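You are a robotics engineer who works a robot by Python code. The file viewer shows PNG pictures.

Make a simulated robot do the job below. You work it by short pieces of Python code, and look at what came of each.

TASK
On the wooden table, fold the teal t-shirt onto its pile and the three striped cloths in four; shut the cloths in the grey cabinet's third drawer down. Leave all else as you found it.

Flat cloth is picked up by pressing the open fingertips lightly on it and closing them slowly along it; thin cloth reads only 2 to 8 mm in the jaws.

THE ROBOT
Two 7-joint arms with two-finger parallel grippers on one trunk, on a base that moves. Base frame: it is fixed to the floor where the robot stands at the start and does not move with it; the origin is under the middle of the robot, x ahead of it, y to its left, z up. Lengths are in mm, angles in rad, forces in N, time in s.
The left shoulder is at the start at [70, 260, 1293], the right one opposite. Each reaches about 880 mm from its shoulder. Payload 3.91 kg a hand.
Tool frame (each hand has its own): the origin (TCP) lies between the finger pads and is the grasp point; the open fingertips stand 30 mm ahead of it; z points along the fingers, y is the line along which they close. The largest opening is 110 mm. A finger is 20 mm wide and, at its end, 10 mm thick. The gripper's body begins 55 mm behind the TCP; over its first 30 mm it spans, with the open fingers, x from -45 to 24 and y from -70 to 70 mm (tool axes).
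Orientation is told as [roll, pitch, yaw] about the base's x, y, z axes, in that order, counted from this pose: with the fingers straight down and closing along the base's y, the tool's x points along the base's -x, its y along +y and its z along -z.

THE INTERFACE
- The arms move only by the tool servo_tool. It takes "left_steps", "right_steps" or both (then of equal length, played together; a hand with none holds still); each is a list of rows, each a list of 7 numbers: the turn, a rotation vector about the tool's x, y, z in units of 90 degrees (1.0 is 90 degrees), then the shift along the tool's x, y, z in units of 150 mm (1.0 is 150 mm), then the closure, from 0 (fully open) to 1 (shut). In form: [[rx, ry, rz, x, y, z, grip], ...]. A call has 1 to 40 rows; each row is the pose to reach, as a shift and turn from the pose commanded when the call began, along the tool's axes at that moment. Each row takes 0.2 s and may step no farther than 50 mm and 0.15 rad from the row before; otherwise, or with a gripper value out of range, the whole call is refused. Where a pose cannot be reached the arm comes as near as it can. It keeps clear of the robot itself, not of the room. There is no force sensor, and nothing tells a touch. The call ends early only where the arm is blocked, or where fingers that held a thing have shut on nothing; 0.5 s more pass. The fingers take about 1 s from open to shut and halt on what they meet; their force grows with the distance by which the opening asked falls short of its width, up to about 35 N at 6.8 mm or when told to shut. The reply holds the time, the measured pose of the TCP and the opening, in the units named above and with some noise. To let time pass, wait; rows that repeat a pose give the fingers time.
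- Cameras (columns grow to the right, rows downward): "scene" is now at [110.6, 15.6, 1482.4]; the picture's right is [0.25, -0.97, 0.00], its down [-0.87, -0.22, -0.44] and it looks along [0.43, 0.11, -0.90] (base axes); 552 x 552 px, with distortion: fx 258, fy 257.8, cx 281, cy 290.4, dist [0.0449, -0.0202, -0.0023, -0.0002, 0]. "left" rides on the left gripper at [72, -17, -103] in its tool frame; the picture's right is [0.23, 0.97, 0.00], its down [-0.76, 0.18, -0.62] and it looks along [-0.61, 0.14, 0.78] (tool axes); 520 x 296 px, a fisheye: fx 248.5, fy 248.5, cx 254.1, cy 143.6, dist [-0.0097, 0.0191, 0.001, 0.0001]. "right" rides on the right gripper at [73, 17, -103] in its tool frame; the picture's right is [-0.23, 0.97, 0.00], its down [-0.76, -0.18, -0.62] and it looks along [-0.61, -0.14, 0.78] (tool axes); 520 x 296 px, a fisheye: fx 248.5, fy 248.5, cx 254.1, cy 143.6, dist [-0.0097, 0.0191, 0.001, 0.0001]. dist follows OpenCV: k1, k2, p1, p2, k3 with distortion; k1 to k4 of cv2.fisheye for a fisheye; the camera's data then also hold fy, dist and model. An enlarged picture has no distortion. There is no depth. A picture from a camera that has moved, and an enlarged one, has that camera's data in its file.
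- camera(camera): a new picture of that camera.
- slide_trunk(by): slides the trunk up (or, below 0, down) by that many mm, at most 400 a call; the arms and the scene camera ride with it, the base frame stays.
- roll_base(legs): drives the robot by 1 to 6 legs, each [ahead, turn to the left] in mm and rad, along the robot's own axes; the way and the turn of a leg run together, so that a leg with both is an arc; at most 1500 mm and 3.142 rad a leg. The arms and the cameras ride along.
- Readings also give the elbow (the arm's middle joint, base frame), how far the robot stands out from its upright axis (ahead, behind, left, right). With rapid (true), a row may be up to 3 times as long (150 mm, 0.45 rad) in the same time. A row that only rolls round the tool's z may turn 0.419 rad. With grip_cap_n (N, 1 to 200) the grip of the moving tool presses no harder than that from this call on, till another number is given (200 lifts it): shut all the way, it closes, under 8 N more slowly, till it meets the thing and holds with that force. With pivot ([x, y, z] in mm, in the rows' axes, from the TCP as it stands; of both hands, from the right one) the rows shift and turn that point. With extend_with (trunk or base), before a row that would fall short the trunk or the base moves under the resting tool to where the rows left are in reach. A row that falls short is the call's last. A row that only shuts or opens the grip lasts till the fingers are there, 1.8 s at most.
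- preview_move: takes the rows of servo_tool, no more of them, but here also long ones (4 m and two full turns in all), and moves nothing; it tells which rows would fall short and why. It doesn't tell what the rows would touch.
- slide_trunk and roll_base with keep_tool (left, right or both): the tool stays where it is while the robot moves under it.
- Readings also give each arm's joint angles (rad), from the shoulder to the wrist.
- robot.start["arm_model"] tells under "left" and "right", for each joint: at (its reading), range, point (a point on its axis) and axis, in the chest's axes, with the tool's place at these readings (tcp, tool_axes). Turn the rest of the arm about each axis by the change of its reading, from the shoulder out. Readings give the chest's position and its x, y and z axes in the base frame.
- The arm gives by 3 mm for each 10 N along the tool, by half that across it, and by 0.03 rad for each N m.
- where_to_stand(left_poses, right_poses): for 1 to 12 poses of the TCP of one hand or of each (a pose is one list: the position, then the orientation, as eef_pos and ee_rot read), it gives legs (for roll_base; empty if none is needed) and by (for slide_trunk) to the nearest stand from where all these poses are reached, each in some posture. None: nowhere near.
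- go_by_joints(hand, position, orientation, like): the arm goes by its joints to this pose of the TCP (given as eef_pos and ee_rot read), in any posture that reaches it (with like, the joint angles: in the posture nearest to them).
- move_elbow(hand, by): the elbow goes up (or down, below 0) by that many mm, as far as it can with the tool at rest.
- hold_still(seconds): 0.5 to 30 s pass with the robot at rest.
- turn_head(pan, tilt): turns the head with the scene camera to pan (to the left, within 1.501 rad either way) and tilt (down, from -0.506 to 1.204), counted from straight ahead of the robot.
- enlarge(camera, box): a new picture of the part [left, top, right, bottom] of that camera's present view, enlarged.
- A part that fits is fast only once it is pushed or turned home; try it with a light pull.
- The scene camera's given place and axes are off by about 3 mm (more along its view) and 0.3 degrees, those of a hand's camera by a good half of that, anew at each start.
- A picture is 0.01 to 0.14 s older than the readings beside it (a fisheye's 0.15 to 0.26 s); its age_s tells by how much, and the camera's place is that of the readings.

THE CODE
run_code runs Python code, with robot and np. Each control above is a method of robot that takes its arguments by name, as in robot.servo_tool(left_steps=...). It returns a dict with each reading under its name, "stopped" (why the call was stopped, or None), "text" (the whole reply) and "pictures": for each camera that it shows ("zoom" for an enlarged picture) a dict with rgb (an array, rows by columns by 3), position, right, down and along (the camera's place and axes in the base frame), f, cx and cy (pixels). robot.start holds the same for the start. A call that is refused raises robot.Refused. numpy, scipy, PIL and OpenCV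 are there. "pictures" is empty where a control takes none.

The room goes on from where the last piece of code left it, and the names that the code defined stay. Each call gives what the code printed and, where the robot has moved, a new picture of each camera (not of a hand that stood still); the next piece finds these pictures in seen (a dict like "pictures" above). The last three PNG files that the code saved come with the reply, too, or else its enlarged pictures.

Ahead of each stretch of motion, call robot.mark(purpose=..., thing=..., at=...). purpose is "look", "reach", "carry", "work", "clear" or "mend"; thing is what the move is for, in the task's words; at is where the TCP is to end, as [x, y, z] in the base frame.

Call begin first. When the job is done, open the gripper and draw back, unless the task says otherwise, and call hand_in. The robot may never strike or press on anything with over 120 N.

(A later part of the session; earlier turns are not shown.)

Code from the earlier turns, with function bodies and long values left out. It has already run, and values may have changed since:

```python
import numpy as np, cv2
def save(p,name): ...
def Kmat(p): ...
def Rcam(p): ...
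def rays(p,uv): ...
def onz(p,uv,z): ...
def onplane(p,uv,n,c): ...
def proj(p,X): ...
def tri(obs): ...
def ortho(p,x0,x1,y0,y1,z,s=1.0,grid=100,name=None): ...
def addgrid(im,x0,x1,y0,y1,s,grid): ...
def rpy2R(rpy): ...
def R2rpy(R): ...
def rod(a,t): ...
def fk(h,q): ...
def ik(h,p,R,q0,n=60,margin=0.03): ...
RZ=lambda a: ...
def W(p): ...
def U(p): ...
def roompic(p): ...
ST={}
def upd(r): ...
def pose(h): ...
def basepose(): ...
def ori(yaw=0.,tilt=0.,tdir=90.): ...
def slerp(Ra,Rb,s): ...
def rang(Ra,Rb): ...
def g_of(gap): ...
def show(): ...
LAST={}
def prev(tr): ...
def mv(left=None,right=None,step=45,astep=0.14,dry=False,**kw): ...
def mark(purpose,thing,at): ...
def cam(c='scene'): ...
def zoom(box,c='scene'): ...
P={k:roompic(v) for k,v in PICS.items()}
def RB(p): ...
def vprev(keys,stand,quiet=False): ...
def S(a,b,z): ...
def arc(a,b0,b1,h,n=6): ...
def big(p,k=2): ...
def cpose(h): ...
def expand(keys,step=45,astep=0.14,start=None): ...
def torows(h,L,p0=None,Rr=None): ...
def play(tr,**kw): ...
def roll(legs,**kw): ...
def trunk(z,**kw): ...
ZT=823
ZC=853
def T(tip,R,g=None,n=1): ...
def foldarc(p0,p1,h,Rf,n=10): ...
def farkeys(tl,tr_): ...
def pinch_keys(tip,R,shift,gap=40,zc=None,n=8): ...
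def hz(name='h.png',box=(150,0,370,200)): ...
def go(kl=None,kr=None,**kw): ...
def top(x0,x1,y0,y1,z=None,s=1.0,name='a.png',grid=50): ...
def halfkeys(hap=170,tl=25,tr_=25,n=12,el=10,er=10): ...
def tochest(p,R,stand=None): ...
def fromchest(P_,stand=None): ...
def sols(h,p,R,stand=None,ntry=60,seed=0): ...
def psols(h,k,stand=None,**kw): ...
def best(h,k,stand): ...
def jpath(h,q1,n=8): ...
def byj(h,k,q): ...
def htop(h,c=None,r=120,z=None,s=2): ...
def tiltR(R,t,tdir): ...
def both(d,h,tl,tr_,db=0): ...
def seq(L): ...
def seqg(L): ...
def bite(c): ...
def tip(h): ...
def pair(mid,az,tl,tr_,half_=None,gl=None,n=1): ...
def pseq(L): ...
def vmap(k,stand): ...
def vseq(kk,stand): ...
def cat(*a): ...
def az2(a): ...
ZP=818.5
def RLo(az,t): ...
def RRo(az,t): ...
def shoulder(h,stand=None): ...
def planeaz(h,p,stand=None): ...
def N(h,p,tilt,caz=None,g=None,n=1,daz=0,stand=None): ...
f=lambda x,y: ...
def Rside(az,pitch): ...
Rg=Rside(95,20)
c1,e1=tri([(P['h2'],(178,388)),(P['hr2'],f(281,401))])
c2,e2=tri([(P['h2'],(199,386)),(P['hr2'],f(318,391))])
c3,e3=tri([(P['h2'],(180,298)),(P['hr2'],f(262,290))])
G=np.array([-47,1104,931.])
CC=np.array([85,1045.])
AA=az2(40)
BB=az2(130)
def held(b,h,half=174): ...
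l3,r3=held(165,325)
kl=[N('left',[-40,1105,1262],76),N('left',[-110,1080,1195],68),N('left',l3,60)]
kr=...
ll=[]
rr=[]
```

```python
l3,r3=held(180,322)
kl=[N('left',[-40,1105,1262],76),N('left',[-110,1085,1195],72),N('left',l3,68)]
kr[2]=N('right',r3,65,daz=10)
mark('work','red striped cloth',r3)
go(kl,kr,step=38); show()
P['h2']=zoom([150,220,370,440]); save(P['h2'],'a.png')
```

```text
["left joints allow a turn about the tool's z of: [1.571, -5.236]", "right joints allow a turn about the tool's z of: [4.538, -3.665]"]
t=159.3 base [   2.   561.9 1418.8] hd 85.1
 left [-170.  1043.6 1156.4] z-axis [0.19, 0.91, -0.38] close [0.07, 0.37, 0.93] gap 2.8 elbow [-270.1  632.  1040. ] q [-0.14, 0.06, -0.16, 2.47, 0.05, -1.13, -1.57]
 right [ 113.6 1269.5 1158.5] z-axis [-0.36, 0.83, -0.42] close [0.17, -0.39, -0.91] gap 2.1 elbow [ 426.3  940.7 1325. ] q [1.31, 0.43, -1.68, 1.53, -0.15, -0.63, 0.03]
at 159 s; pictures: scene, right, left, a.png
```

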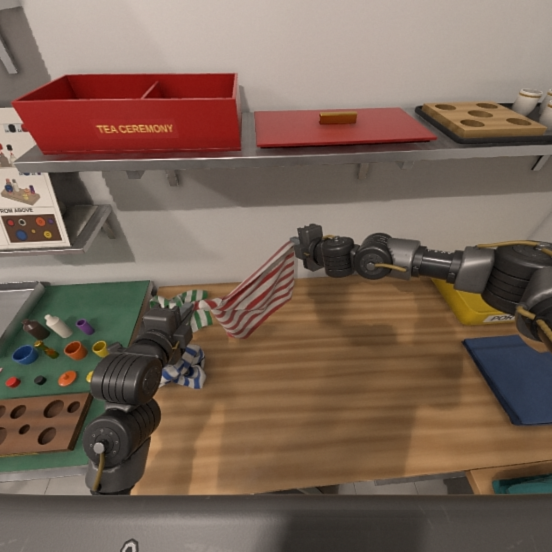

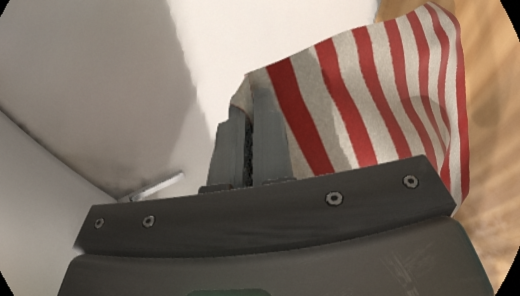

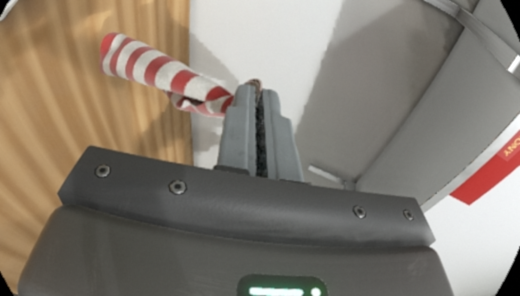

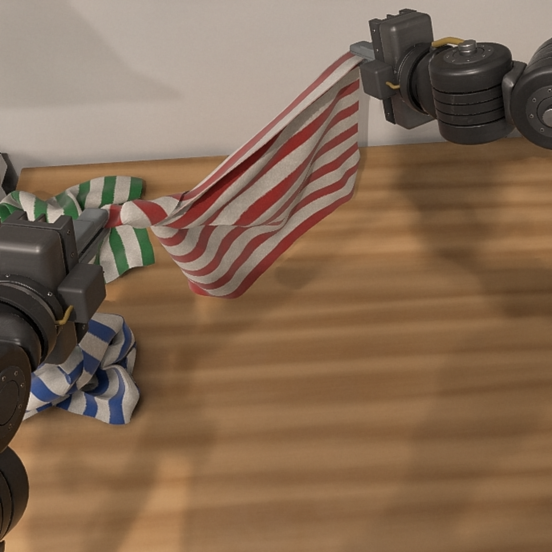

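```python
P['h3']=zoom([180,262,272,354]); save(P['h3'],'a.png')
P['hl3']=zoom([90,0,290,200],'left'); save(np.rot90(P['hl3']['rgb']).copy(),'b.png')
```

```text
at 162 s; pictures: a.png, b.png
```

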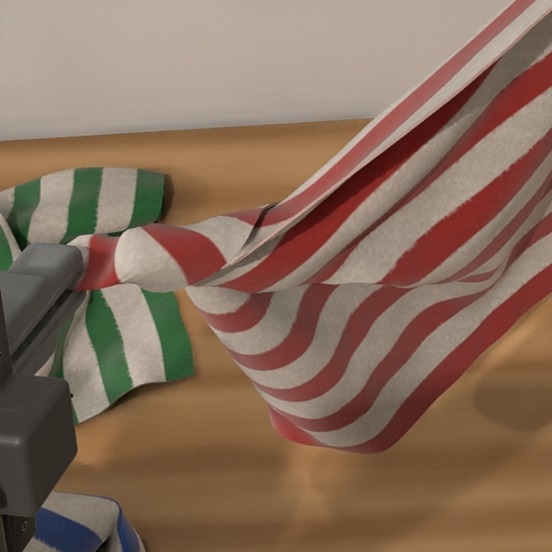

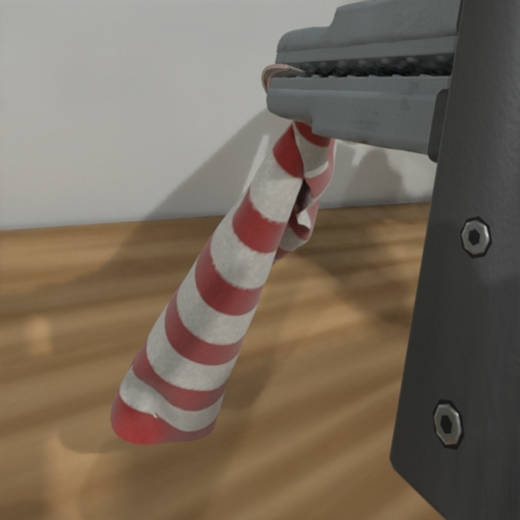

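```python
def rollkeys(h,deg,n):
    p,R=cpose(h); return [(p,R@RZ(np.radians(deg*(i+1)/n)),None) for i in range(n)]
mark('work','red striped cloth',tip('left'))
n=13; kl=rollkeys('left',-252,n); p,R=cpose('right')
kr=[(p-np.r_[AA,0]*25*min(1,(i+1)/3),R,None) for i in range(n)]
go(kl,kr,astep=0.40); show()
P['h2']=zoom([150,220,370,440]); save(P['h2'],'a.png')
```

```text
Traceback (most recent call last):
  File "code90", line 7, in <module>
    go(kl,kr,astep=0.40); show()
    ~~^^^^^^^^^^^^^^^^^^
  File "code31", line 15, in go
    raise RuntimeError('NOT MOVED (%d rows): '%n+t[:900])
RuntimeError: NOT MOVED (13 rows): left hand would fall short: row 10, 11, 12, 13 (row 10: the arm would meet the robot's body; short by 0.0 mm and 1.169 rad; another posture of the arm reaches the last pose; with extend_with the robot looks for a place from which the rows are in reach)
at 162 s; pictures: scene
```

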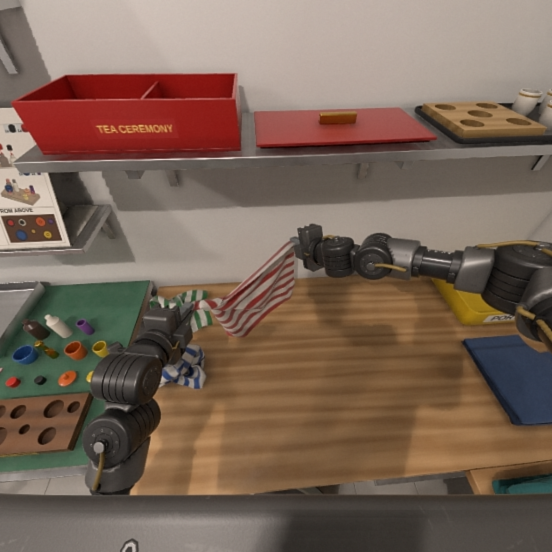

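```python
n=7; kl=rollkeys('left',-150,n); p,R=cpose('right')
kr=[(p-np.r_[AA,0]*25*min(1,(i+1)/3),R,None) for i in range(n)]
go(kl,kr,astep=0.40)
save(zoom([150,220,370,440]),'b.png')
go(rollkeys('left',-102,5),None,astep=0.40); show()
P['h2']=zoom([150,220,370,440]); save(P['h2'],'a.png')
```

```text
["left joints allow a turn about the tool's z of: [4.189, -2.618]", "right joints allow a turn about the tool's z of: [4.189, -3.665]"]
["left joints allow a turn about the tool's z of: [6.109, -0.698]"]
t=166.0 base [   1.7  562.  1418. ] hd 85.1
 left [-170.  1044.3 1156.3] z-axis [0.19, 0.91, -0.37] close [0.91, -0.31, -0.29] gap 2.4 elbow [-360.9  721.5 1061. ] q [0.1, 0.37, -0.79, 2.5, 1.19, -1.09, 2.3]
 right [  94.7 1253.5 1159. ] z-axis [-0.36, 0.83, -0.42] close [0.17, -0.39, -0.91] gap 2.1 elbow [ 420.6  942.8 1321. ] q [1.31, 0.42, -1.68, 1.59, -0.15, -0.7, 0.04]
at 166 s; pictures: scene, right, left, b.png, a.png
```

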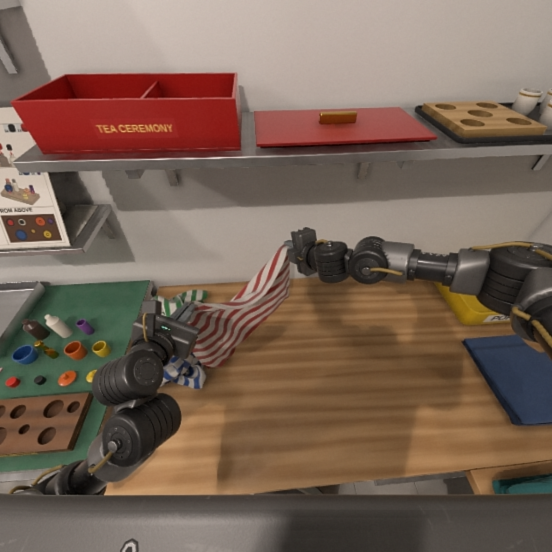

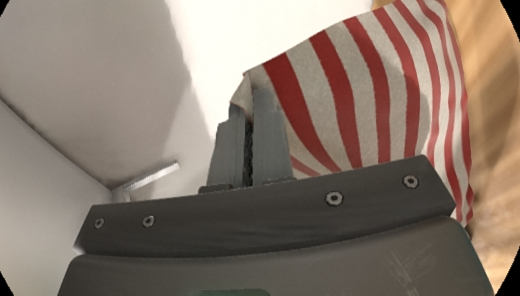

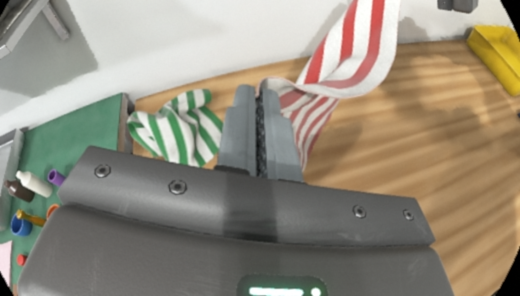

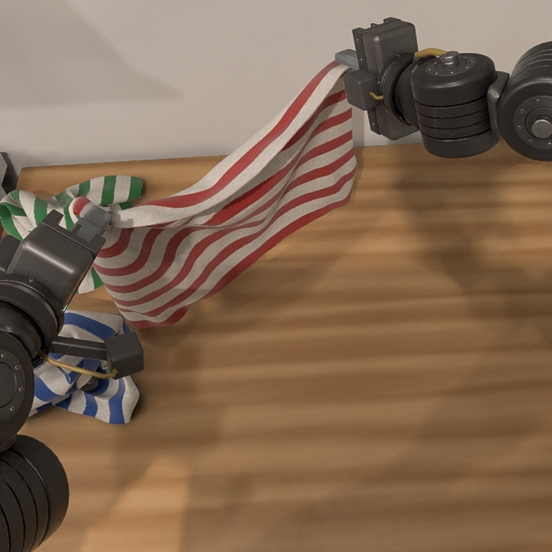

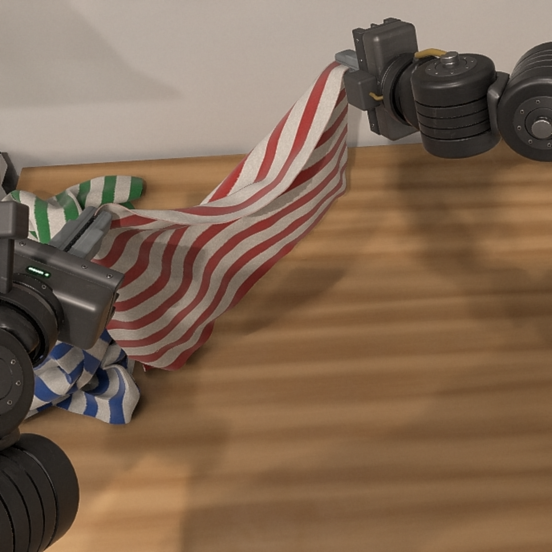

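```python
p,R=cpose('right')
go(None,[(p+np.r_[AA,0]*36,R,None,3)]); show(); print(np.linalg.norm(tip('left')-tip('right')))
P['h2']=zoom([150,220,370,440]); save(P['h2'],'a.png')
```

```text
["right joints allow a turn about the tool's z of: [4.538, -3.665]"]
t=168.1 base [   1.7  561.9 1418. ] hd 85.1
 left [-170.  1044.2 1156.1] z-axis [0.19, 0.91, -0.37] close [0.91, -0.31, -0.29] gap 2.4 elbow [-360.9  721.5 1061. ] q [0.1, 0.37, -0.79, 2.5, 1.19, -1.09, 2.3]
 right [ 122.  1276.6 1159.1] z-axis [-0.36, 0.83, -0.42] close [0.17, -0.39, -0.91] gap 2.1 elbow [ 429.1  939.1 1324. ] q [1.31, 0.44, -1.67, 1.51, -0.15, -0.6, 0.02]
358.99999999999994
at 168 s; pictures: scene, right, a.png
```

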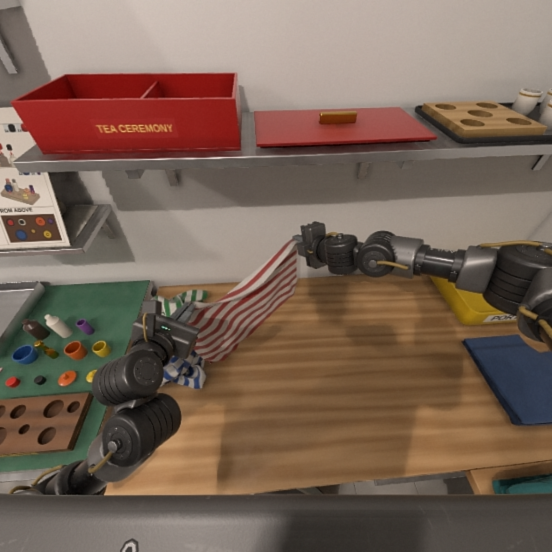

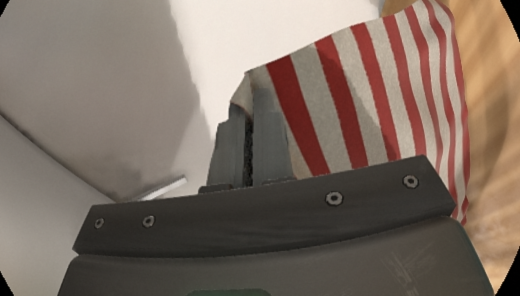

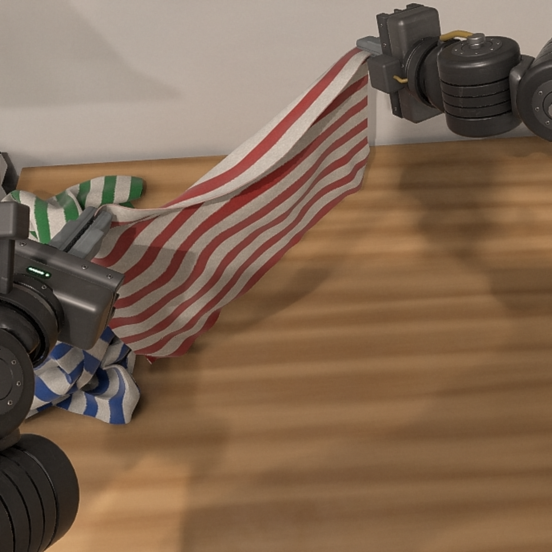

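```python
def laykeys(L,half=183):
    ll=[];rr=[]
    for b,h,tl,tr_ in L:
        a_,b_=held(b,h,half); az=planeaz('left',a_)
        ll.append(N('left',a_,tl,caz=az-22)); rr.append(N('right',b_,tr_,daz=min(25,10+(180-b)/15)))
    return ll,rr
L=[(160,285,64,62),(110,235,58,58),(0,130,45,52),(-90,50,32,47),(-138,16,25,45)]
mv(*laykeys(L),dry=True)
```

```text
12 rows: every row is in reach
at 169 s; pictures: scene
```

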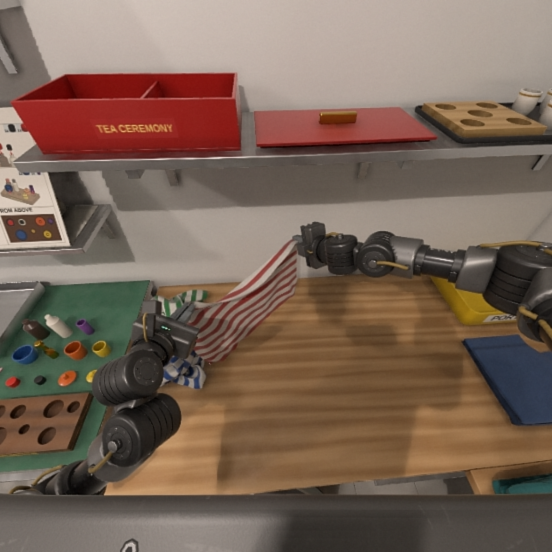

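```python
kl,kr=laykeys(L)
mark('work','red striped cloth',kr[-1][0])
go(kl,kr,step=30); show()
top(-250,450,740,1380,z=ZT,s=1.3); hz()
```

```text
["left joints allow a turn about the tool's z of: [6.283, -1.047]", "right joints allow a turn about the tool's z of: [4.887, -2.967]"]
t=173.2 base [   2.1  561.3 1418.3] hd 85.1
 left [ 22.6 814.3 866.6] z-axis [0.37, 0.21, -0.91] close [0.18, -0.97, -0.16] gap 2.8 elbow [-314.2  614.  1046. ] q [-0.17, 0.22, -0.93, 1.92, -0.0, -1.21, 2.76]
 right [ 320.8 1036.   860.6] z-axis [-0.23, 0.67, -0.7] close [0.23, -0.66, -0.71] gap 2.1 elbow [ 536.6  788.2 1220. ] q [0.84, 0.81, -1.97, 1.58, 0.3, -0.48, -0.24]
at 173 s; pictures: scene, right, left, a.png, h.png
```

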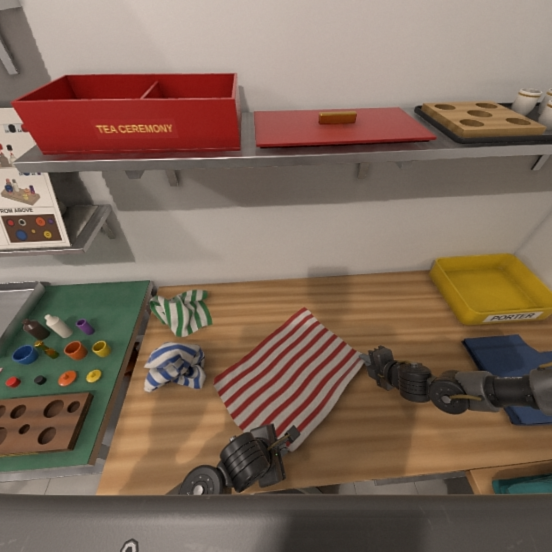

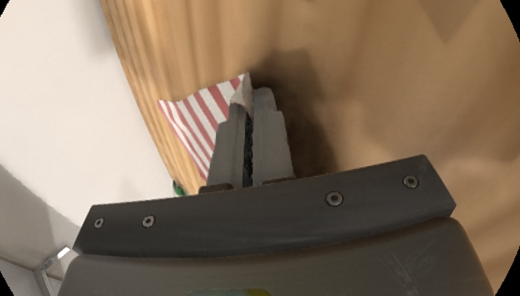

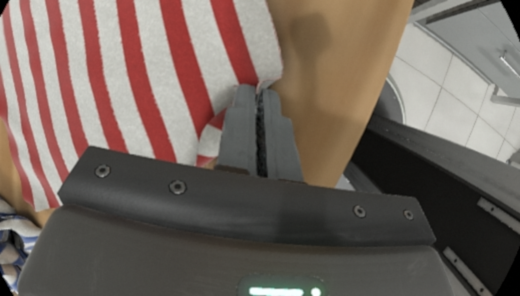

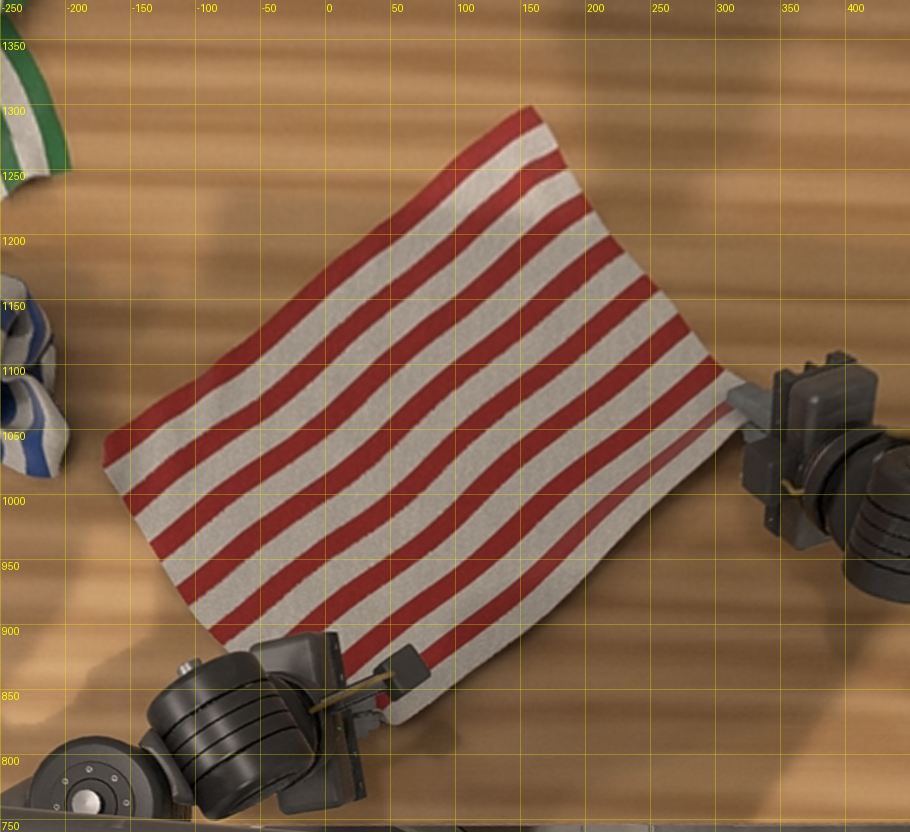

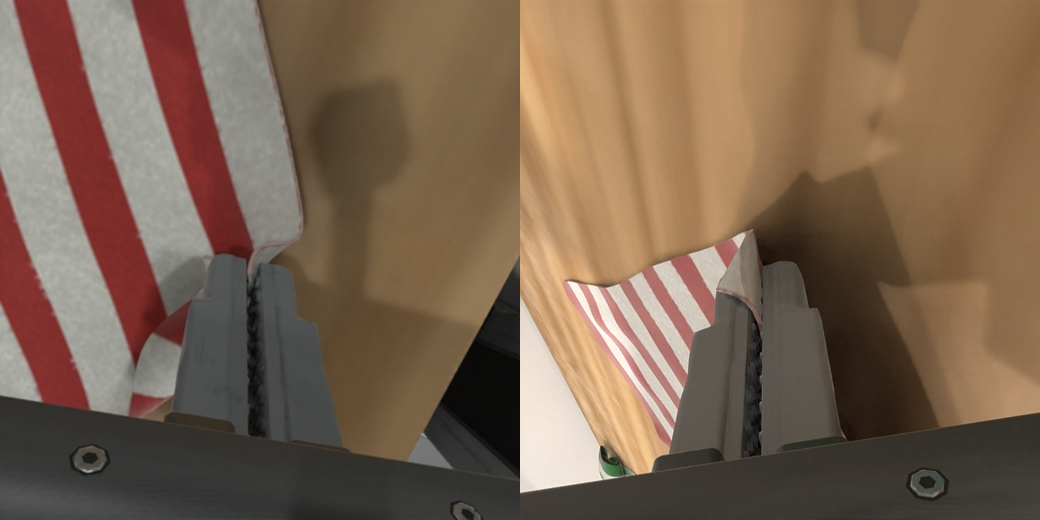

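```python
tl_,tr__=tip('left'),tip('right'); Rl_=cpose('left')[1]; Rr_=cpose('right')[1]
yl=Rl_[:,1]; yr=Rr_[:,1]
kl=[T(tl_+np.r_[16*yl[:2],-3],Rl_,g_of(36),3),T(tl_+np.r_[16*yl[:2],0]+np.r_[50*az2(-100),-6],Rl_,None,3),T(tl_+np.r_[16*yl[:2],0]+np.r_[50*az2(-100),50],Rl_,None,2)]
kr=[T(tr__-12*yr,Rr_,g_of(28),3),T(tr__-12*yr+np.r_[-40*BB,3],Rr_,None,3),T(tr__+np.r_[-55*BB,70],Rr_,g_of(44),2)]
mark('clear','red striped cloth',kr[-1][0])
go(kl,kr); show()
top(-250,450,740,1380,z=ZT,s=1.3);
```

```text
["left joints allow a turn about the tool's z of: [6.283, -1.571]", "right joints allow a turn about the tool's z of: [3.491, -2.793]"]
t=175.7 base [   1.9  561.5 1418.3] hd 85.1
 left [ 17.  749.5 916.8] z-axis [0.37, 0.21, -0.91] close [0.18, -0.97, -0.16] gap 35.7 elbow [-300.6  653.1 1042. ] q [-0.01, 0.21, -1.57, 2.1, 1.4, -1.31, 1.93]
 right [356.2 994.4 930.7] z-axis [-0.23, 0.67, -0.7] close [0.23, -0.67, -0.71] gap 43.4 elbow [ 591.2  743.2 1273. ] q [0.89, 1.04, -1.96, 1.88, 0.28, -0.54, -0.31]
at 176 s; pictures: scene, right, left, a.png
```

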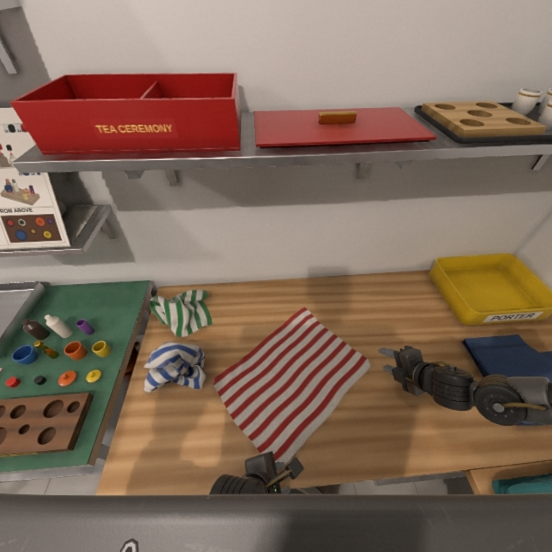

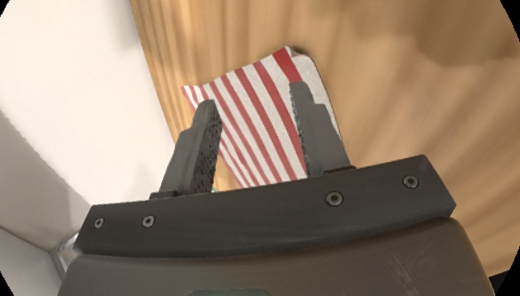

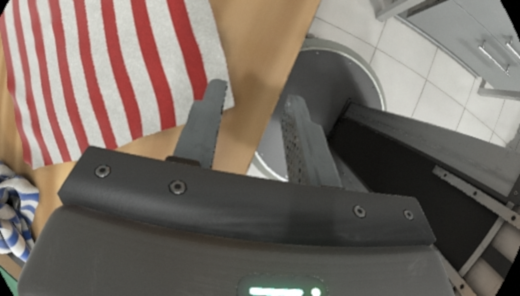

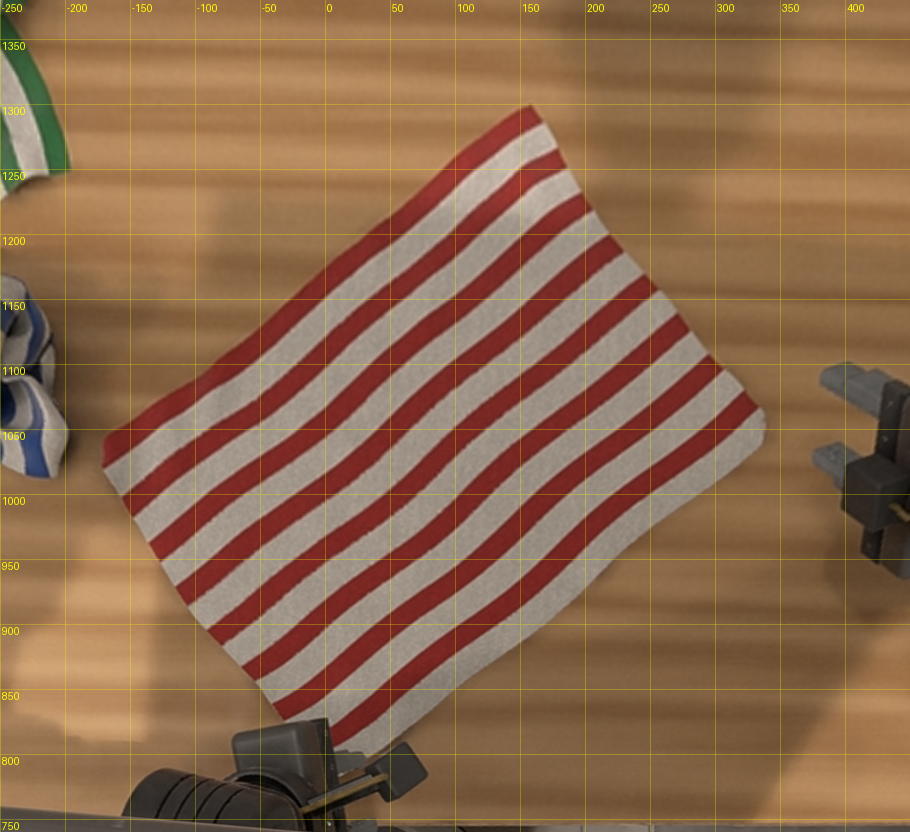

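```python
pl=cam('left'); print('near corner',onz(pl,[(235,106)],ZT-1), 'far left',onz(pl,[(28,171)],ZT-1))
pr=cam('right'); print('far right',onz(pr,[(181,86)],ZT-1))
def two(mid,az,half,tl=0,tr_=0,yl=0,yr=0,g=None,n=1,kl_=0,kr_=0):
    """az: closing azimuth; left hand is on the left of az. yl/yr: 0 = camera on the right of az, 180 = on the left. tl/tr: lean toward az; kl_/kr_: lean toward the left of az"""
    b=np.r_[az2(az+90),0]; mid=np.array(mid,float)
    return (T(mid+half*b,tiltR(tiltR(ori(az+yl),kl_,az+90),tl,az),g,n),T(mid-half*b,tiltR(tiltR(ori(az+yr),kr_,az+90),tr_,az),g,n))
def unz(ks): return [k[0] for k in ks],[k[1] for k in ks]
C1=np.array([81,1036.]); AZ1=37.5; H1=146
def P1(d,h,**kw): return two(np.r_[C1+d*az2(AZ1),ZT+h],AZ1,H1,**kw)
app=[P1(0,50,tl=8,g=g_of(44)),P1(0,0)]
app[0]=(app[0][0],app[0][1])
mid_l=T([0,950,ZT+90],tiltR(ori(75),25,50)); mid_r=T([280,960,ZT+80],tiltR(ori(70),20,100))
for tl,tr_,kr_ in ((35,0,0),(40,15,0),(40,20,10),(45,25,20)):
    lift=[P1(0,100,tl=tl*.5,tr_=tr_*.5,kr_=kr_*.5),P1(60,220,tl=tl,tr_=tr_,kr_=kr_),P1(125,238,tl=tl,tr_=tr_,kr_=kr_),P1(100,190,tl=tl,tr_=tr_,kr_=kr_),P1(-100,12,tl=25,tr_=20)]
    mv(*cat([[mid_l],[mid_r]],unz(app+lift)),dry=True)
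```

```text
near corner [[ 13.1 771.7 822. ]] far left [[-181.  1031.3  822. ]]
far right [[ 163.  1291.8  822. ]]
31 rows: left hand would fall short: row 9, 10, 11, 12, 13, 14, 15, 16, 17, 18, 19, 20, 21, 22, 23, 24, 25, 26, 27, 28, 29, 30, 31 (row 9: the arm would meet the robot's body; short by 27.0 mm and 0.087 rad; another posture of the arm reaches the last pose; with extend_with the robot looks for a place from which the rows are in reach)
right hand would fall short: row 30 (row 30: the arm would meet the other arm; short by 4.0 mm and 0.0 rad; another posture of the arm reaches the last pose; with extend_with the robot looks for a place from which the rows are in reach)
31 rows: left hand would fall short: row 9, 10, 11, 12, 13, 14, 15, 16, 17, 18, 19, 20, 21, 22, 23, 24, 25, 26, 27, 28, 29, 30, 31 (row 9: the arm would meet the robot's body; short by 27.0 mm and 0.087 rad; another posture of the arm reaches the last pose; with extend_with the robot looks for a place from which the rows are in reach)
right hand would fall short: row 30 (row 30: the arm would meet the other arm; short by 17.0 mm and 0.0 rad; another posture of the arm reaches the last pose; with extend_with the robot looks for a place from which the rows are in reach)
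30 rows: left hand would fall short: row 9, 10, 11, 12, 13, 14, 15, 16, 17, 18, 19, 20, 21, 22, 23, 24, 25, 26, 27, 28, 29, 30 (row 9: the arm would meet the robot's body; short by 27.0 mm and 0.087 rad; another posture of the arm reaches the last pose; with extend_with the robot looks for a place from which the rows are in reach)
right hand would fall short: row 29 (row 29: the arm would meet the other arm; short by 10.0 mm and 0.0 rad; another posture of the arm reaches the last pose; with extend_with the robot looks for a place from which the rows are in reach)
30 rows: left hand would fall short: row 9, 10, 11, 12, 13, 14, 15, 16, 17, 18, 19, 20, 21, 22, 23, 24, 25, 26, 27, 28, 29, 30 (row 9: the arm would meet the robot's body; short by 27.0 mm and 0.087 rad; another posture of the arm reaches the last pose; with extend_with the robot looks for a place from which the rows are in reach)
right hand would fall short: row 19, 20, 21, 25, 26, 27, 28, 29, 30 (row 19: joint 5, 7 at its end (1 is at the shoulder); short by 32.0 mm and 0.07 rad; another posture of the arm reaches the last pose; with extend_with the robot looks for a place from which the rows are in reach)
at 176 s; pictures: scene
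```

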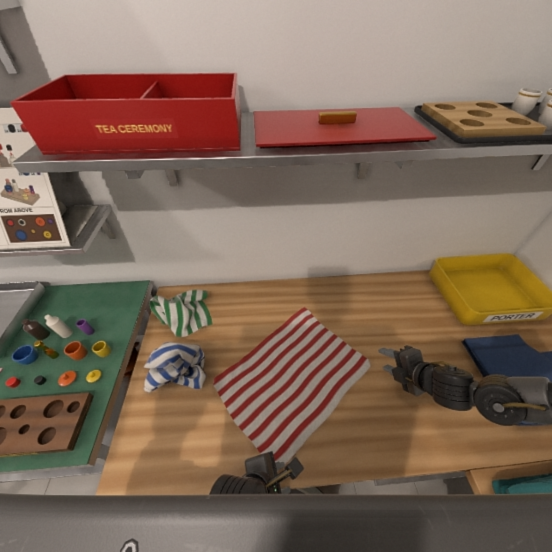

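```python
cs=np.array([[-181,1031.3],[163,1291.8],[341,1041],[13.1,771.7]])
mf=(cs[0]+cs[1])/2; mn=(cs[2]+cs[3])/2; C1=(mf+mn)/2; print(mf,mn,C1,np.linalg.norm(mf-mn),np.degrees(np.arctan2(*(mf-mn)[::-1]))-90)
print('cam inside'); psols('left',P1(0,70)[0])
print('cam outside'); psols('left',P1(0,70,yl=180)[0]);
```

```text
[  -9.  1161.5] [177.1 906.4] [  84. 1034.] 315.81900275315917 36.09339768509747
cam inside
   left [0.69, -0.37, -0.26, 0.74, 1.04, -1.45, 0.14] elbow chest [ 315.8  115.4 -250.4] room [ -86.1  886.  1167.9]
   left [0.61, -0.27, -0.38, 0.93, 0.62, -1.59, 0.58] elbow chest [ 300.7  148.6 -280. ] room [-120.5  873.8 1138.3]
   left [0.62, -0.19, -0.23, 0.95, -0.54, -1.6, 1.57] elbow chest [ 310.6  182.4 -283.1] room [-153.3  886.5 1135.2]
   left [1.31, -0.12, -2.16, 0.77, -0.99, 0.19, -2.94] elbow chest [ 425.8  188.1 -110.8] room [-149.2 1001.8 1307.5]
   left [0.69, -0.17, -0.23, 0.85, -0.85, -1.54, 1.87] elbow chest [ 329.9  190.7 -267.8] room [-160.   906.5 1150.5]
   left [1.09, -0.09, -1.27, 0.52, -1.28, -0.52, 2.77] elbow chest [ 405.7  195.4 -164.9] room [-158.1  982.4 1253.4]
   left [0.74, -0.15, -0.28, 0.76, -1.01, -1.47, 2.05] elbow chest [ 344.8  196.8 -254. ] room [-164.7  921.9 1164.3]
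   left [1.06, -0.09, -1.15, 0.51, -1.29, -0.62, 2.71] elbow chest [ 403.   197.6 -171.1] room [-160.6  979.9 1247.2]
   left [0.77, -0.14, -0.31, 0.73, -1.06, -1.43, 2.11] elbow chest [ 350.7  199.  -248. ] room [-166.4  928.  1170.3]
   left [1.03, -0.09, -1.02, 0.51, -1.28, -0.75, 2.64] elbow chest [ 399.1  199.9 -179.3] room [-163.2  976.2 1239. ]
   left [0.79, -0.13, -0.35, 0.7, -1.1, -1.39, 2.17] elbow chest [ 356.   200.8 -242.3] room [-167.8  933.4 1176. ]
   left [0.97, -0.09, -0.82, 0.53, -1.27, -0.93, 2.54] elbow chest [ 391.8  203.5 -193. ] room [-167.4  969.3 1225.3]
cam outside
   left [0.64, -0.31, -0.36, 0.85, 0.84, -1.54, -2.78] elbow chest [ 307.2  133.9 -268.1] room [-105.2  879.  1150.2]
   left [0.58, -0.23, -0.35, 1.0, 0.25, -1.62, -2.24] elbow chest [ 295.6  164.  -289.7] room [-136.3  870.  1128.6]
   left [1.39, -0.16, -2.39, 0.86, -0.81, 0.32, 0.4] elbow chest [429.9 180.6 -90.5] room [-141.3 1005.3 1327.8]
   left [0.62, -0.19, -0.23, 0.96, -0.5, -1.61, -1.6] elbow chest [ 308.8  181.4 -284.2] room [-152.4  884.7 1134.1]
   left [1.27, -0.11, -2.0, 0.71, -1.09, 0.09, 0.08] elbow chest [ 422.1  190.  -123. ] room [-151.4  998.4 1295.3]
   left [1.12, -0.1, -1.39, 0.53, -1.27, -0.41, -0.31] elbow chest [ 408.2  193.5 -158.8] room [-156.   984.8 1259.5]
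   left [0.74, -0.15, -0.27, 0.78, -0.99, -1.48, -1.12] elbow chest [ 342.4  195.9 -256.3] room [-164.1  919.4 1162. ]
   left [1.08, -0.09, -1.23, 0.52, -1.28, -0.55, -0.39] elbow chest [ 404.8  196.2 -167. ] room [-159.   981.6 1251.3]
   left [0.78, -0.13, -0.34, 0.71, -1.09, -1.4, -0.99] elbow chest [ 354.7  200.4 -243.7] room [-167.4  932.1 1174.6]
at 176 s; pictures: none, as the robot has not moved
```

```python
def jgo(h,k,q0,zmin=ZT+45,verbose=False):
    q,e,a=ik(h,*tochest(k[0],k[1]),q0); qa=np.array(ST[h+'_joint angles'])
    pts_=[]
    for s in np.linspace(0,1,21):
        x,R,P_,A=fk(h,qa+(q-qa)*s); pts_.append(fromchest(x+30*R[:,2]))
    pts_=np.array(pts_)
    if verbose: print(np.round(q,2).tolist(),e,a,'\n',pts_[::4])
    if e>1 or a>0.01 or pts_[:,2].min()<zmin: raise RuntimeError('bad joint path %s %.1f %.3f zmin %.0f'%(np.round(q,2),e,a,pts_[:,2].min()))
    byj(h,k,q)
AZ1=36.3; H1=146
mark('reach','red striped cloth',P1(0,0)[0][0])
jgo('left',P1(0,62,tl=8)[0],[0.58,-0.18,-0.35,1.05,0.0,-1.62,1.15],verbose=True)
app=[P1(0,45,tl=4,g=g_of(44)),P1(0,22)]
go([app[0][0],app[1][0]],[app[0][1],app[1][1]]); show()
save(np.hstack([htop('left',z=ZT-1),htop('right',z=ZT-1)]),'b.png')
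for tl,tr_,kr_ in ((35,0,0),(40,15,0),(45,20,10)):
    lift=[P1(0,0),P1(0,100,tl=tl*.5,tr_=tr_*.5,kr_=kr_*.5),P1(60,220,tl=tl,tr_=tr_,kr_=kr_),P1(125,238,tl=tl,tr_=tr_,kr_=kr_),P1(100,190,tl=tl,tr_=tr_,kr_=kr_),P1(-90,12,tl=25,tr_=15)]
    mv(*unz(lift),dry=True)
```

```text
[0.49, -0.21, -0.23, 1.12, -0.05, -1.53, 1.07] 0.11322644669952192 0.00013138148918601163 
 [[  27.5  755.5  889.1]
 [  41.4  887.1  884.1]
 [  31.7 1000.9  886.7]
 [   9.9 1085.7  889.4]
 [  -6.9 1135.6  888. ]
 [  -2.3 1151.5  885. ]]
["left joints allow a turn about the tool's z of: [5.236, -0.349]", "right joints allow a turn about the tool's z of: [0.873, -5.411]"]
t=182.1 base [   1.6  561.9 1417.6] hd 85.1
 left [  -2.1 1150.9  876.3] z-axis [0.0, 0.0, -1.0] close [-0.8, -0.6, -0.0] gap 44.8 elbow [-137.4  878.5 1134. ] q [0.61, -0.23, -0.3, 0.81, 0.02, -1.45, 1.08]
 right [170.6 916.2 875. ] z-axis [-0.0, 0.01, -1.0] close [-0.8, -0.59, -0.0] gap 43.4 elbow [ 395.6  907.8 1222. ] q [1.03, 0.35, -1.84, 1.73, -1.17, -0.58, 2.18]
17 rows: every row is in reach
17 rows: every row is in reach
17 rows: right hand would fall short: row 7 (row 7: joint 5, 7 at its end (1 is at the shoulder); short by 31.0 mm and 0.052 rad; another posture of the arm reaches the last pose; with extend_with the robot looks for a place from which the rows are in reach)
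at 182 s; pictures: scene, right, left, b.png
```

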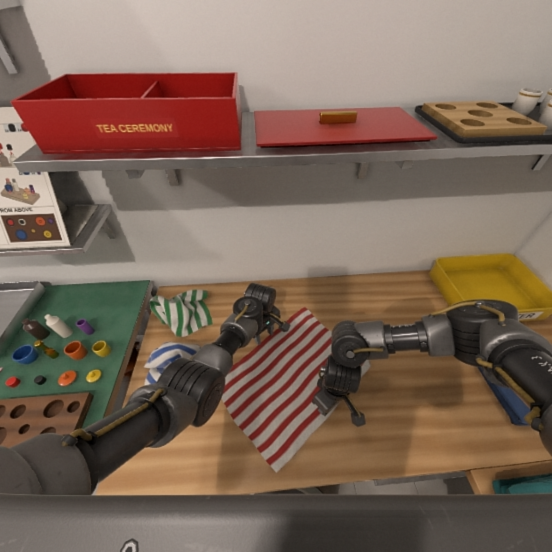

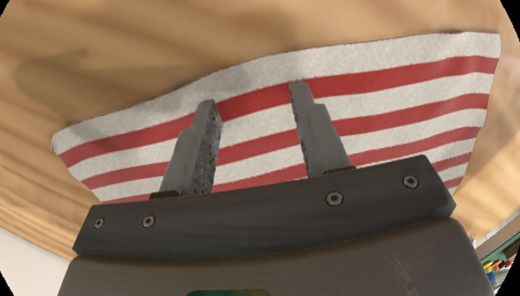

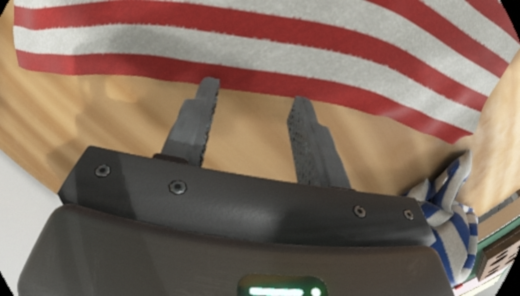

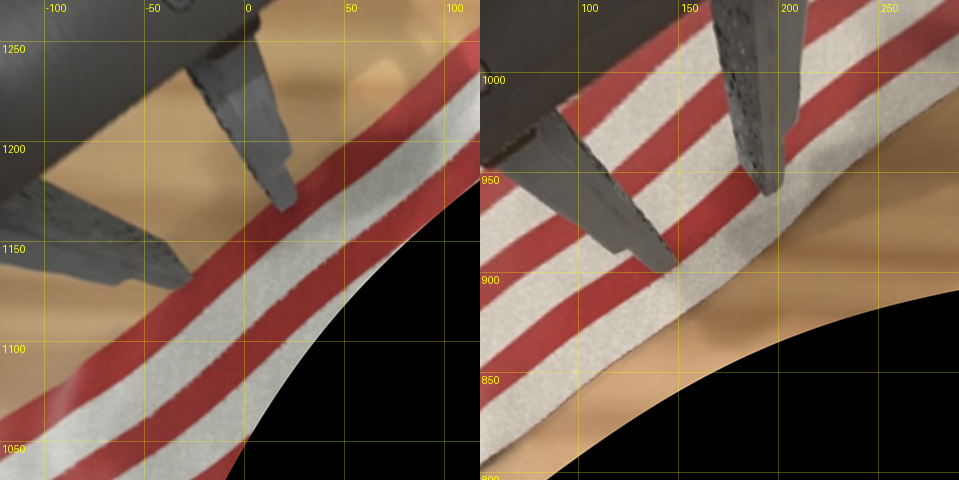

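```python
cn=onz(LAST['right'],[(501,34),(51,143)],ZT-1); print(cn,cn.mean(0))
cf=onz(LAST['left'],[(17,67),(474,133)],ZT-1); print(cf)
pL=np.array([2.5,1143.5]); pR=np.array([172.5,913.]); 
print('along',[(c[:2]-pR)@az2(AZ1) for c in cn],[(c-pL)@az2(AZ1) for c in cs[:2]])
```

```text
[[   4.4  771.7  822. ]
 [ 345.8 1047.   822. ]] [175.1 909.4 822. ]
[[ 165.6 1290.5  822. ]
 [-178.7  995.7  822. ]]
along [np.float64(-219.12248255139508), np.float64(218.93976277473269)] [np.float64(-214.3117184538751), np.float64(217.14704371681103)]
at 182 s; pictures: none, as the robot has not moved
```

```python
pL=pL+1.4*az2(AZ1); C1=(pL+pR)/2; H1=np.linalg.norm(pL-pR)/2; AZ1=np.degrees(np.arctan2(*(pL-pR)[::-1]))-90; print(C1,H1,AZ1)
hp=ZP-ZT
mark('work','red striped cloth',np.r_[pR,ZC])
go(*unz([P1(0,6,g=g_of(44)),P1(0,hp,g=g_of(44),n=2),P1(0,hp,g=1.0,n=10),P1(0,hp,g=1.0,n=2)])); show(); hz()
top(-250,450,740,1380,z=ZT,s=1.3);
```

```text
[  88.1 1028.7] 143.20498720649252 36.1297128342585
off left [ 0.4 -1.3  2.9] 0.001
off right [-0.8  0.2  3.1] 0.006
["left joints allow a turn about the tool's z of: [4.887, -0.175]", "right joints allow a turn about the tool's z of: [1.047, -5.411]"]
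t=187.6 base [   1.5  560.7 1417.6] hd 85.1
 left [   4.  1143.   851.4] z-axis [0.0, 0.0, -1.0] close [-0.81, -0.59, 0.0] gap 2.4 elbow [-130.8  881.3 1138. ] q [0.62, -0.24, -0.31, 0.69, 0.03, -1.35, 1.08]
 right [171.7 913.2 851.6] z-axis [0.0, 0.0, -1.0] close [-0.81, -0.59, -0.0] gap 2.4 elbow [ 392.   899.4 1208. ] q [0.98, 0.34, -1.85, 1.66, -1.12, -0.59, 2.11]
at 188 s; pictures: scene, right, left, h.png, a.png
```

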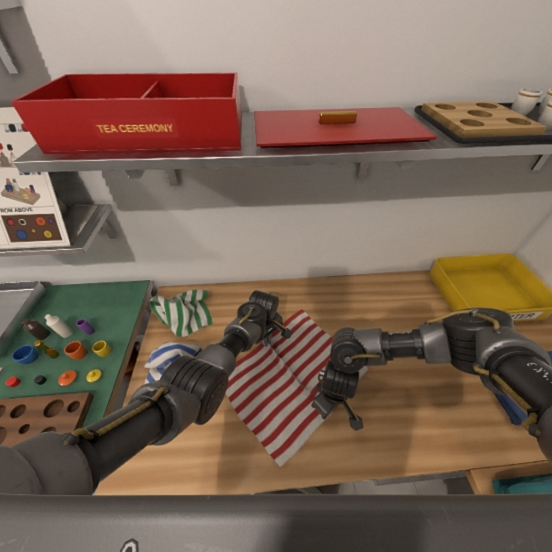

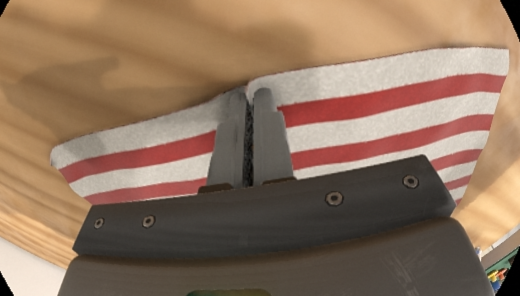

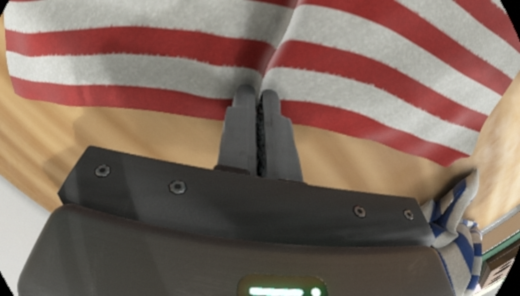

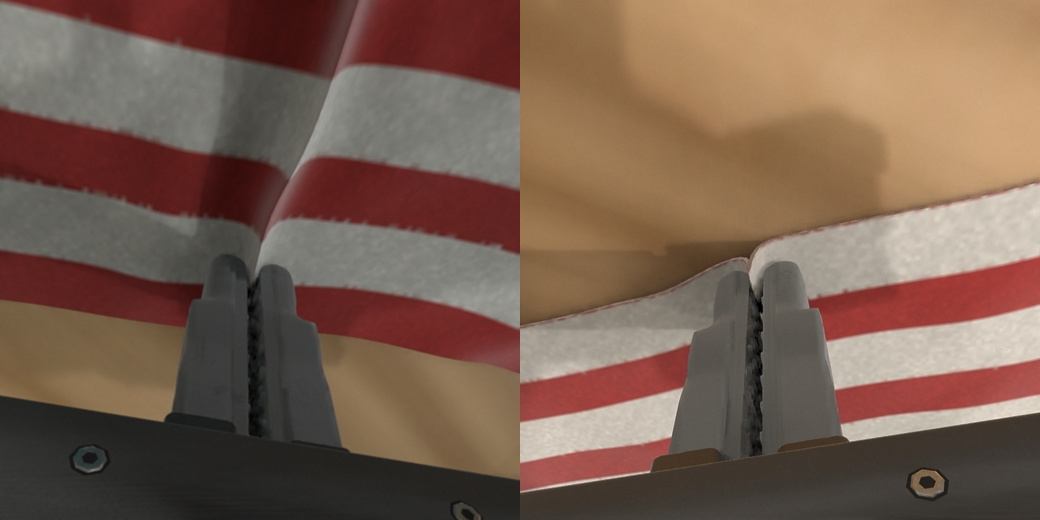

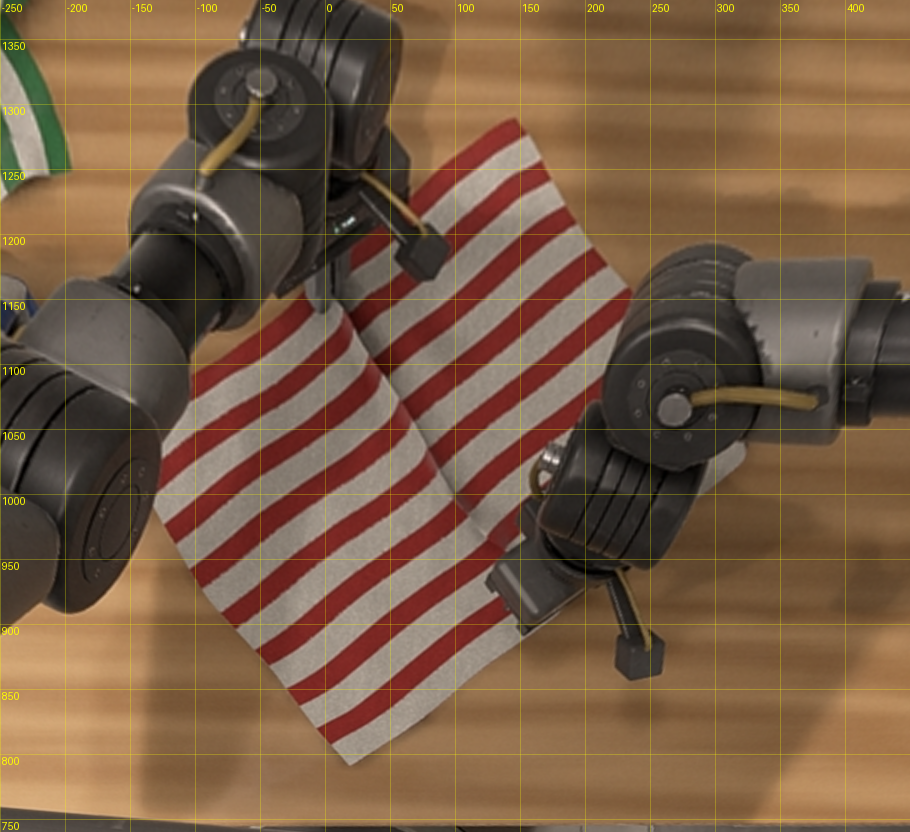

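```python
H1+=1.0
lift=[P1(0,100,tl=18,tr_=5),P1(40,200,tl=36,tr_=12),P1(135,228,tl=38,tr_=12)]
go(*unz(lift),step=35); show()
P['h2']=zoom([230,270,400,440]); save(P['h2'],'a.png')
```

```text
["left joints allow a turn about the tool's z of: [6.283, -1.047]", "right joints allow a turn about the tool's z of: [0.524, -5.411]"]
t=191.1 base [   2.4  561.9 1418. ] hd 85.1
 left [  97.3 1213.8 1075.6] z-axis [0.49, 0.36, -0.79] close [-0.64, -0.47, -0.61] gap 2.4 elbow [-183.2  942.2 1181. ] q [0.82, -0.08, -0.42, 1.14, -1.07, -0.99, 2.32]
 right [ 277.8  988.1 1081.2] z-axis [0.16, 0.12, -0.98] close [-0.79, -0.58, -0.21] gap 2.4 elbow [ 433.7  947.4 1462. ] q [1.74, 0.44, -2.16, 2.12, -1.22, -0.25, 2.49]
at 191 s; pictures: scene, right, left, a.png
```

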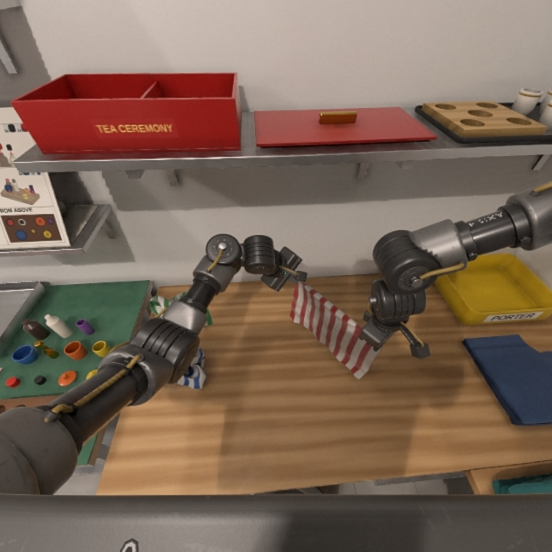

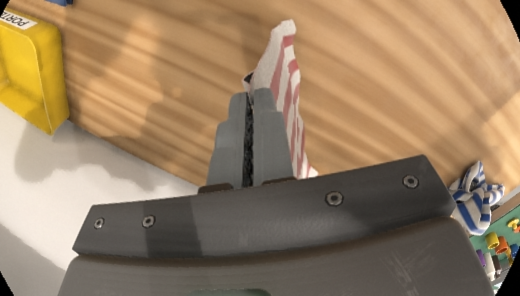

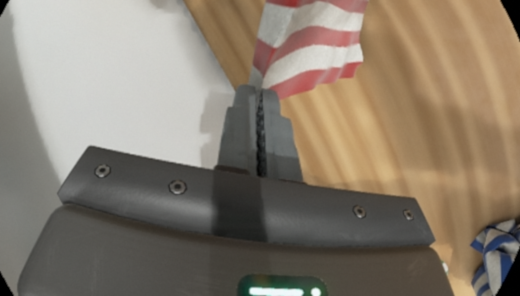

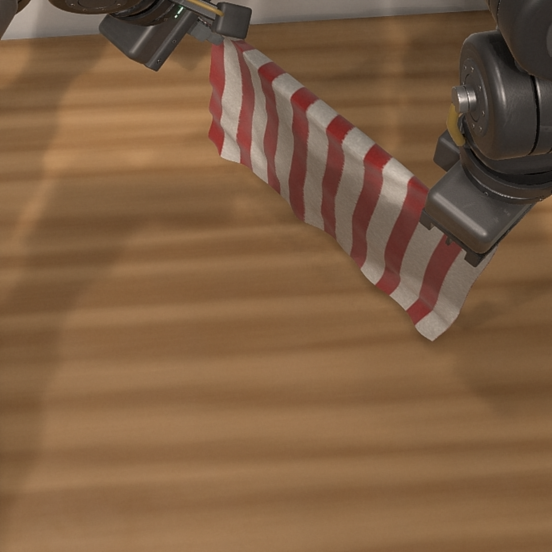

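```python
lay=[P1(112,192,tl=38,tr_=12),P1(70,168,tl=38,tr_=14),P1(-40,62,tl=38,tr_=22),P1(-92,13,tl=38,tr_=28)]
go(*unz(lay),step=28); show(); hz()
top(-150,350,800,1300,z=ZT,s=1.6);
```

```text
Traceback (most recent call last):
  File "code102", line 3, in <module>
    go(*unz(lay),step=28); show(); hz()
    ~~^^^^^^^^^^^^^^^^^^^
  File "code31", line 15, in go
    raise RuntimeError('NOT MOVED (%d rows): '%n+t[:900])
RuntimeError: NOT MOVED (13 rows): right hand would fall short: row 9, 10, 11, 12, 13 (row 9: joint 5, 7 at its end (1 is at the shoulder); short by 9.0 mm and 0.017 rad; another posture of the arm reaches the last pose; with extend_with the robot looks for a place from which the rows are in reach)
at 195 s; pictures: scene
```

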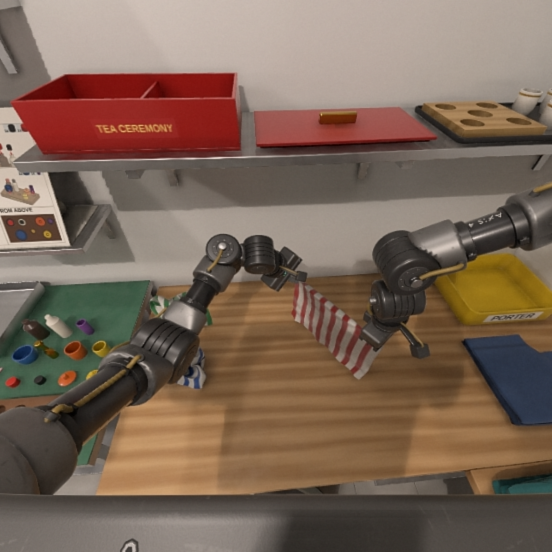

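```python
lay=[P1(112,192,tl=38,tr_=12),P1(70,168,tl=38,tr_=12),P1(-40,62,tl=36,tr_=12),P1(-90,11,tl=34,tr_=12)]
go(*unz(lay),step=28); show(); hz()
top(-150,350,800,1300,z=ZT,s=1.6);
```

```text
["left joints allow a turn about the tool's z of: [6.283, -1.745]", "right joints allow a turn about the tool's z of: [0.175, -5.934]"]
t=198.4 base [   2.2  562.3 1418.5] hd 85.1
 left [ -82.5 1081.3  860.1] z-axis [0.45, 0.33, -0.83] close [-0.67, -0.49, -0.56] gap 2.4 elbow [-337.5  785.4 1073. ] q [0.27, 0.3, -0.47, 1.43, -0.8, -0.74, 2.03]
 right [ 95.7 855.4 863.6] z-axis [0.17, 0.12, -0.98] close [-0.79, -0.58, -0.21] gap 2.4 elbow [ 225.5  939.4 1235. ] q [1.11, -0.12, -2.26, 1.72, -1.25, -0.62, 2.83]
at 198 s; pictures: scene, right, left, h.png, a.png
```

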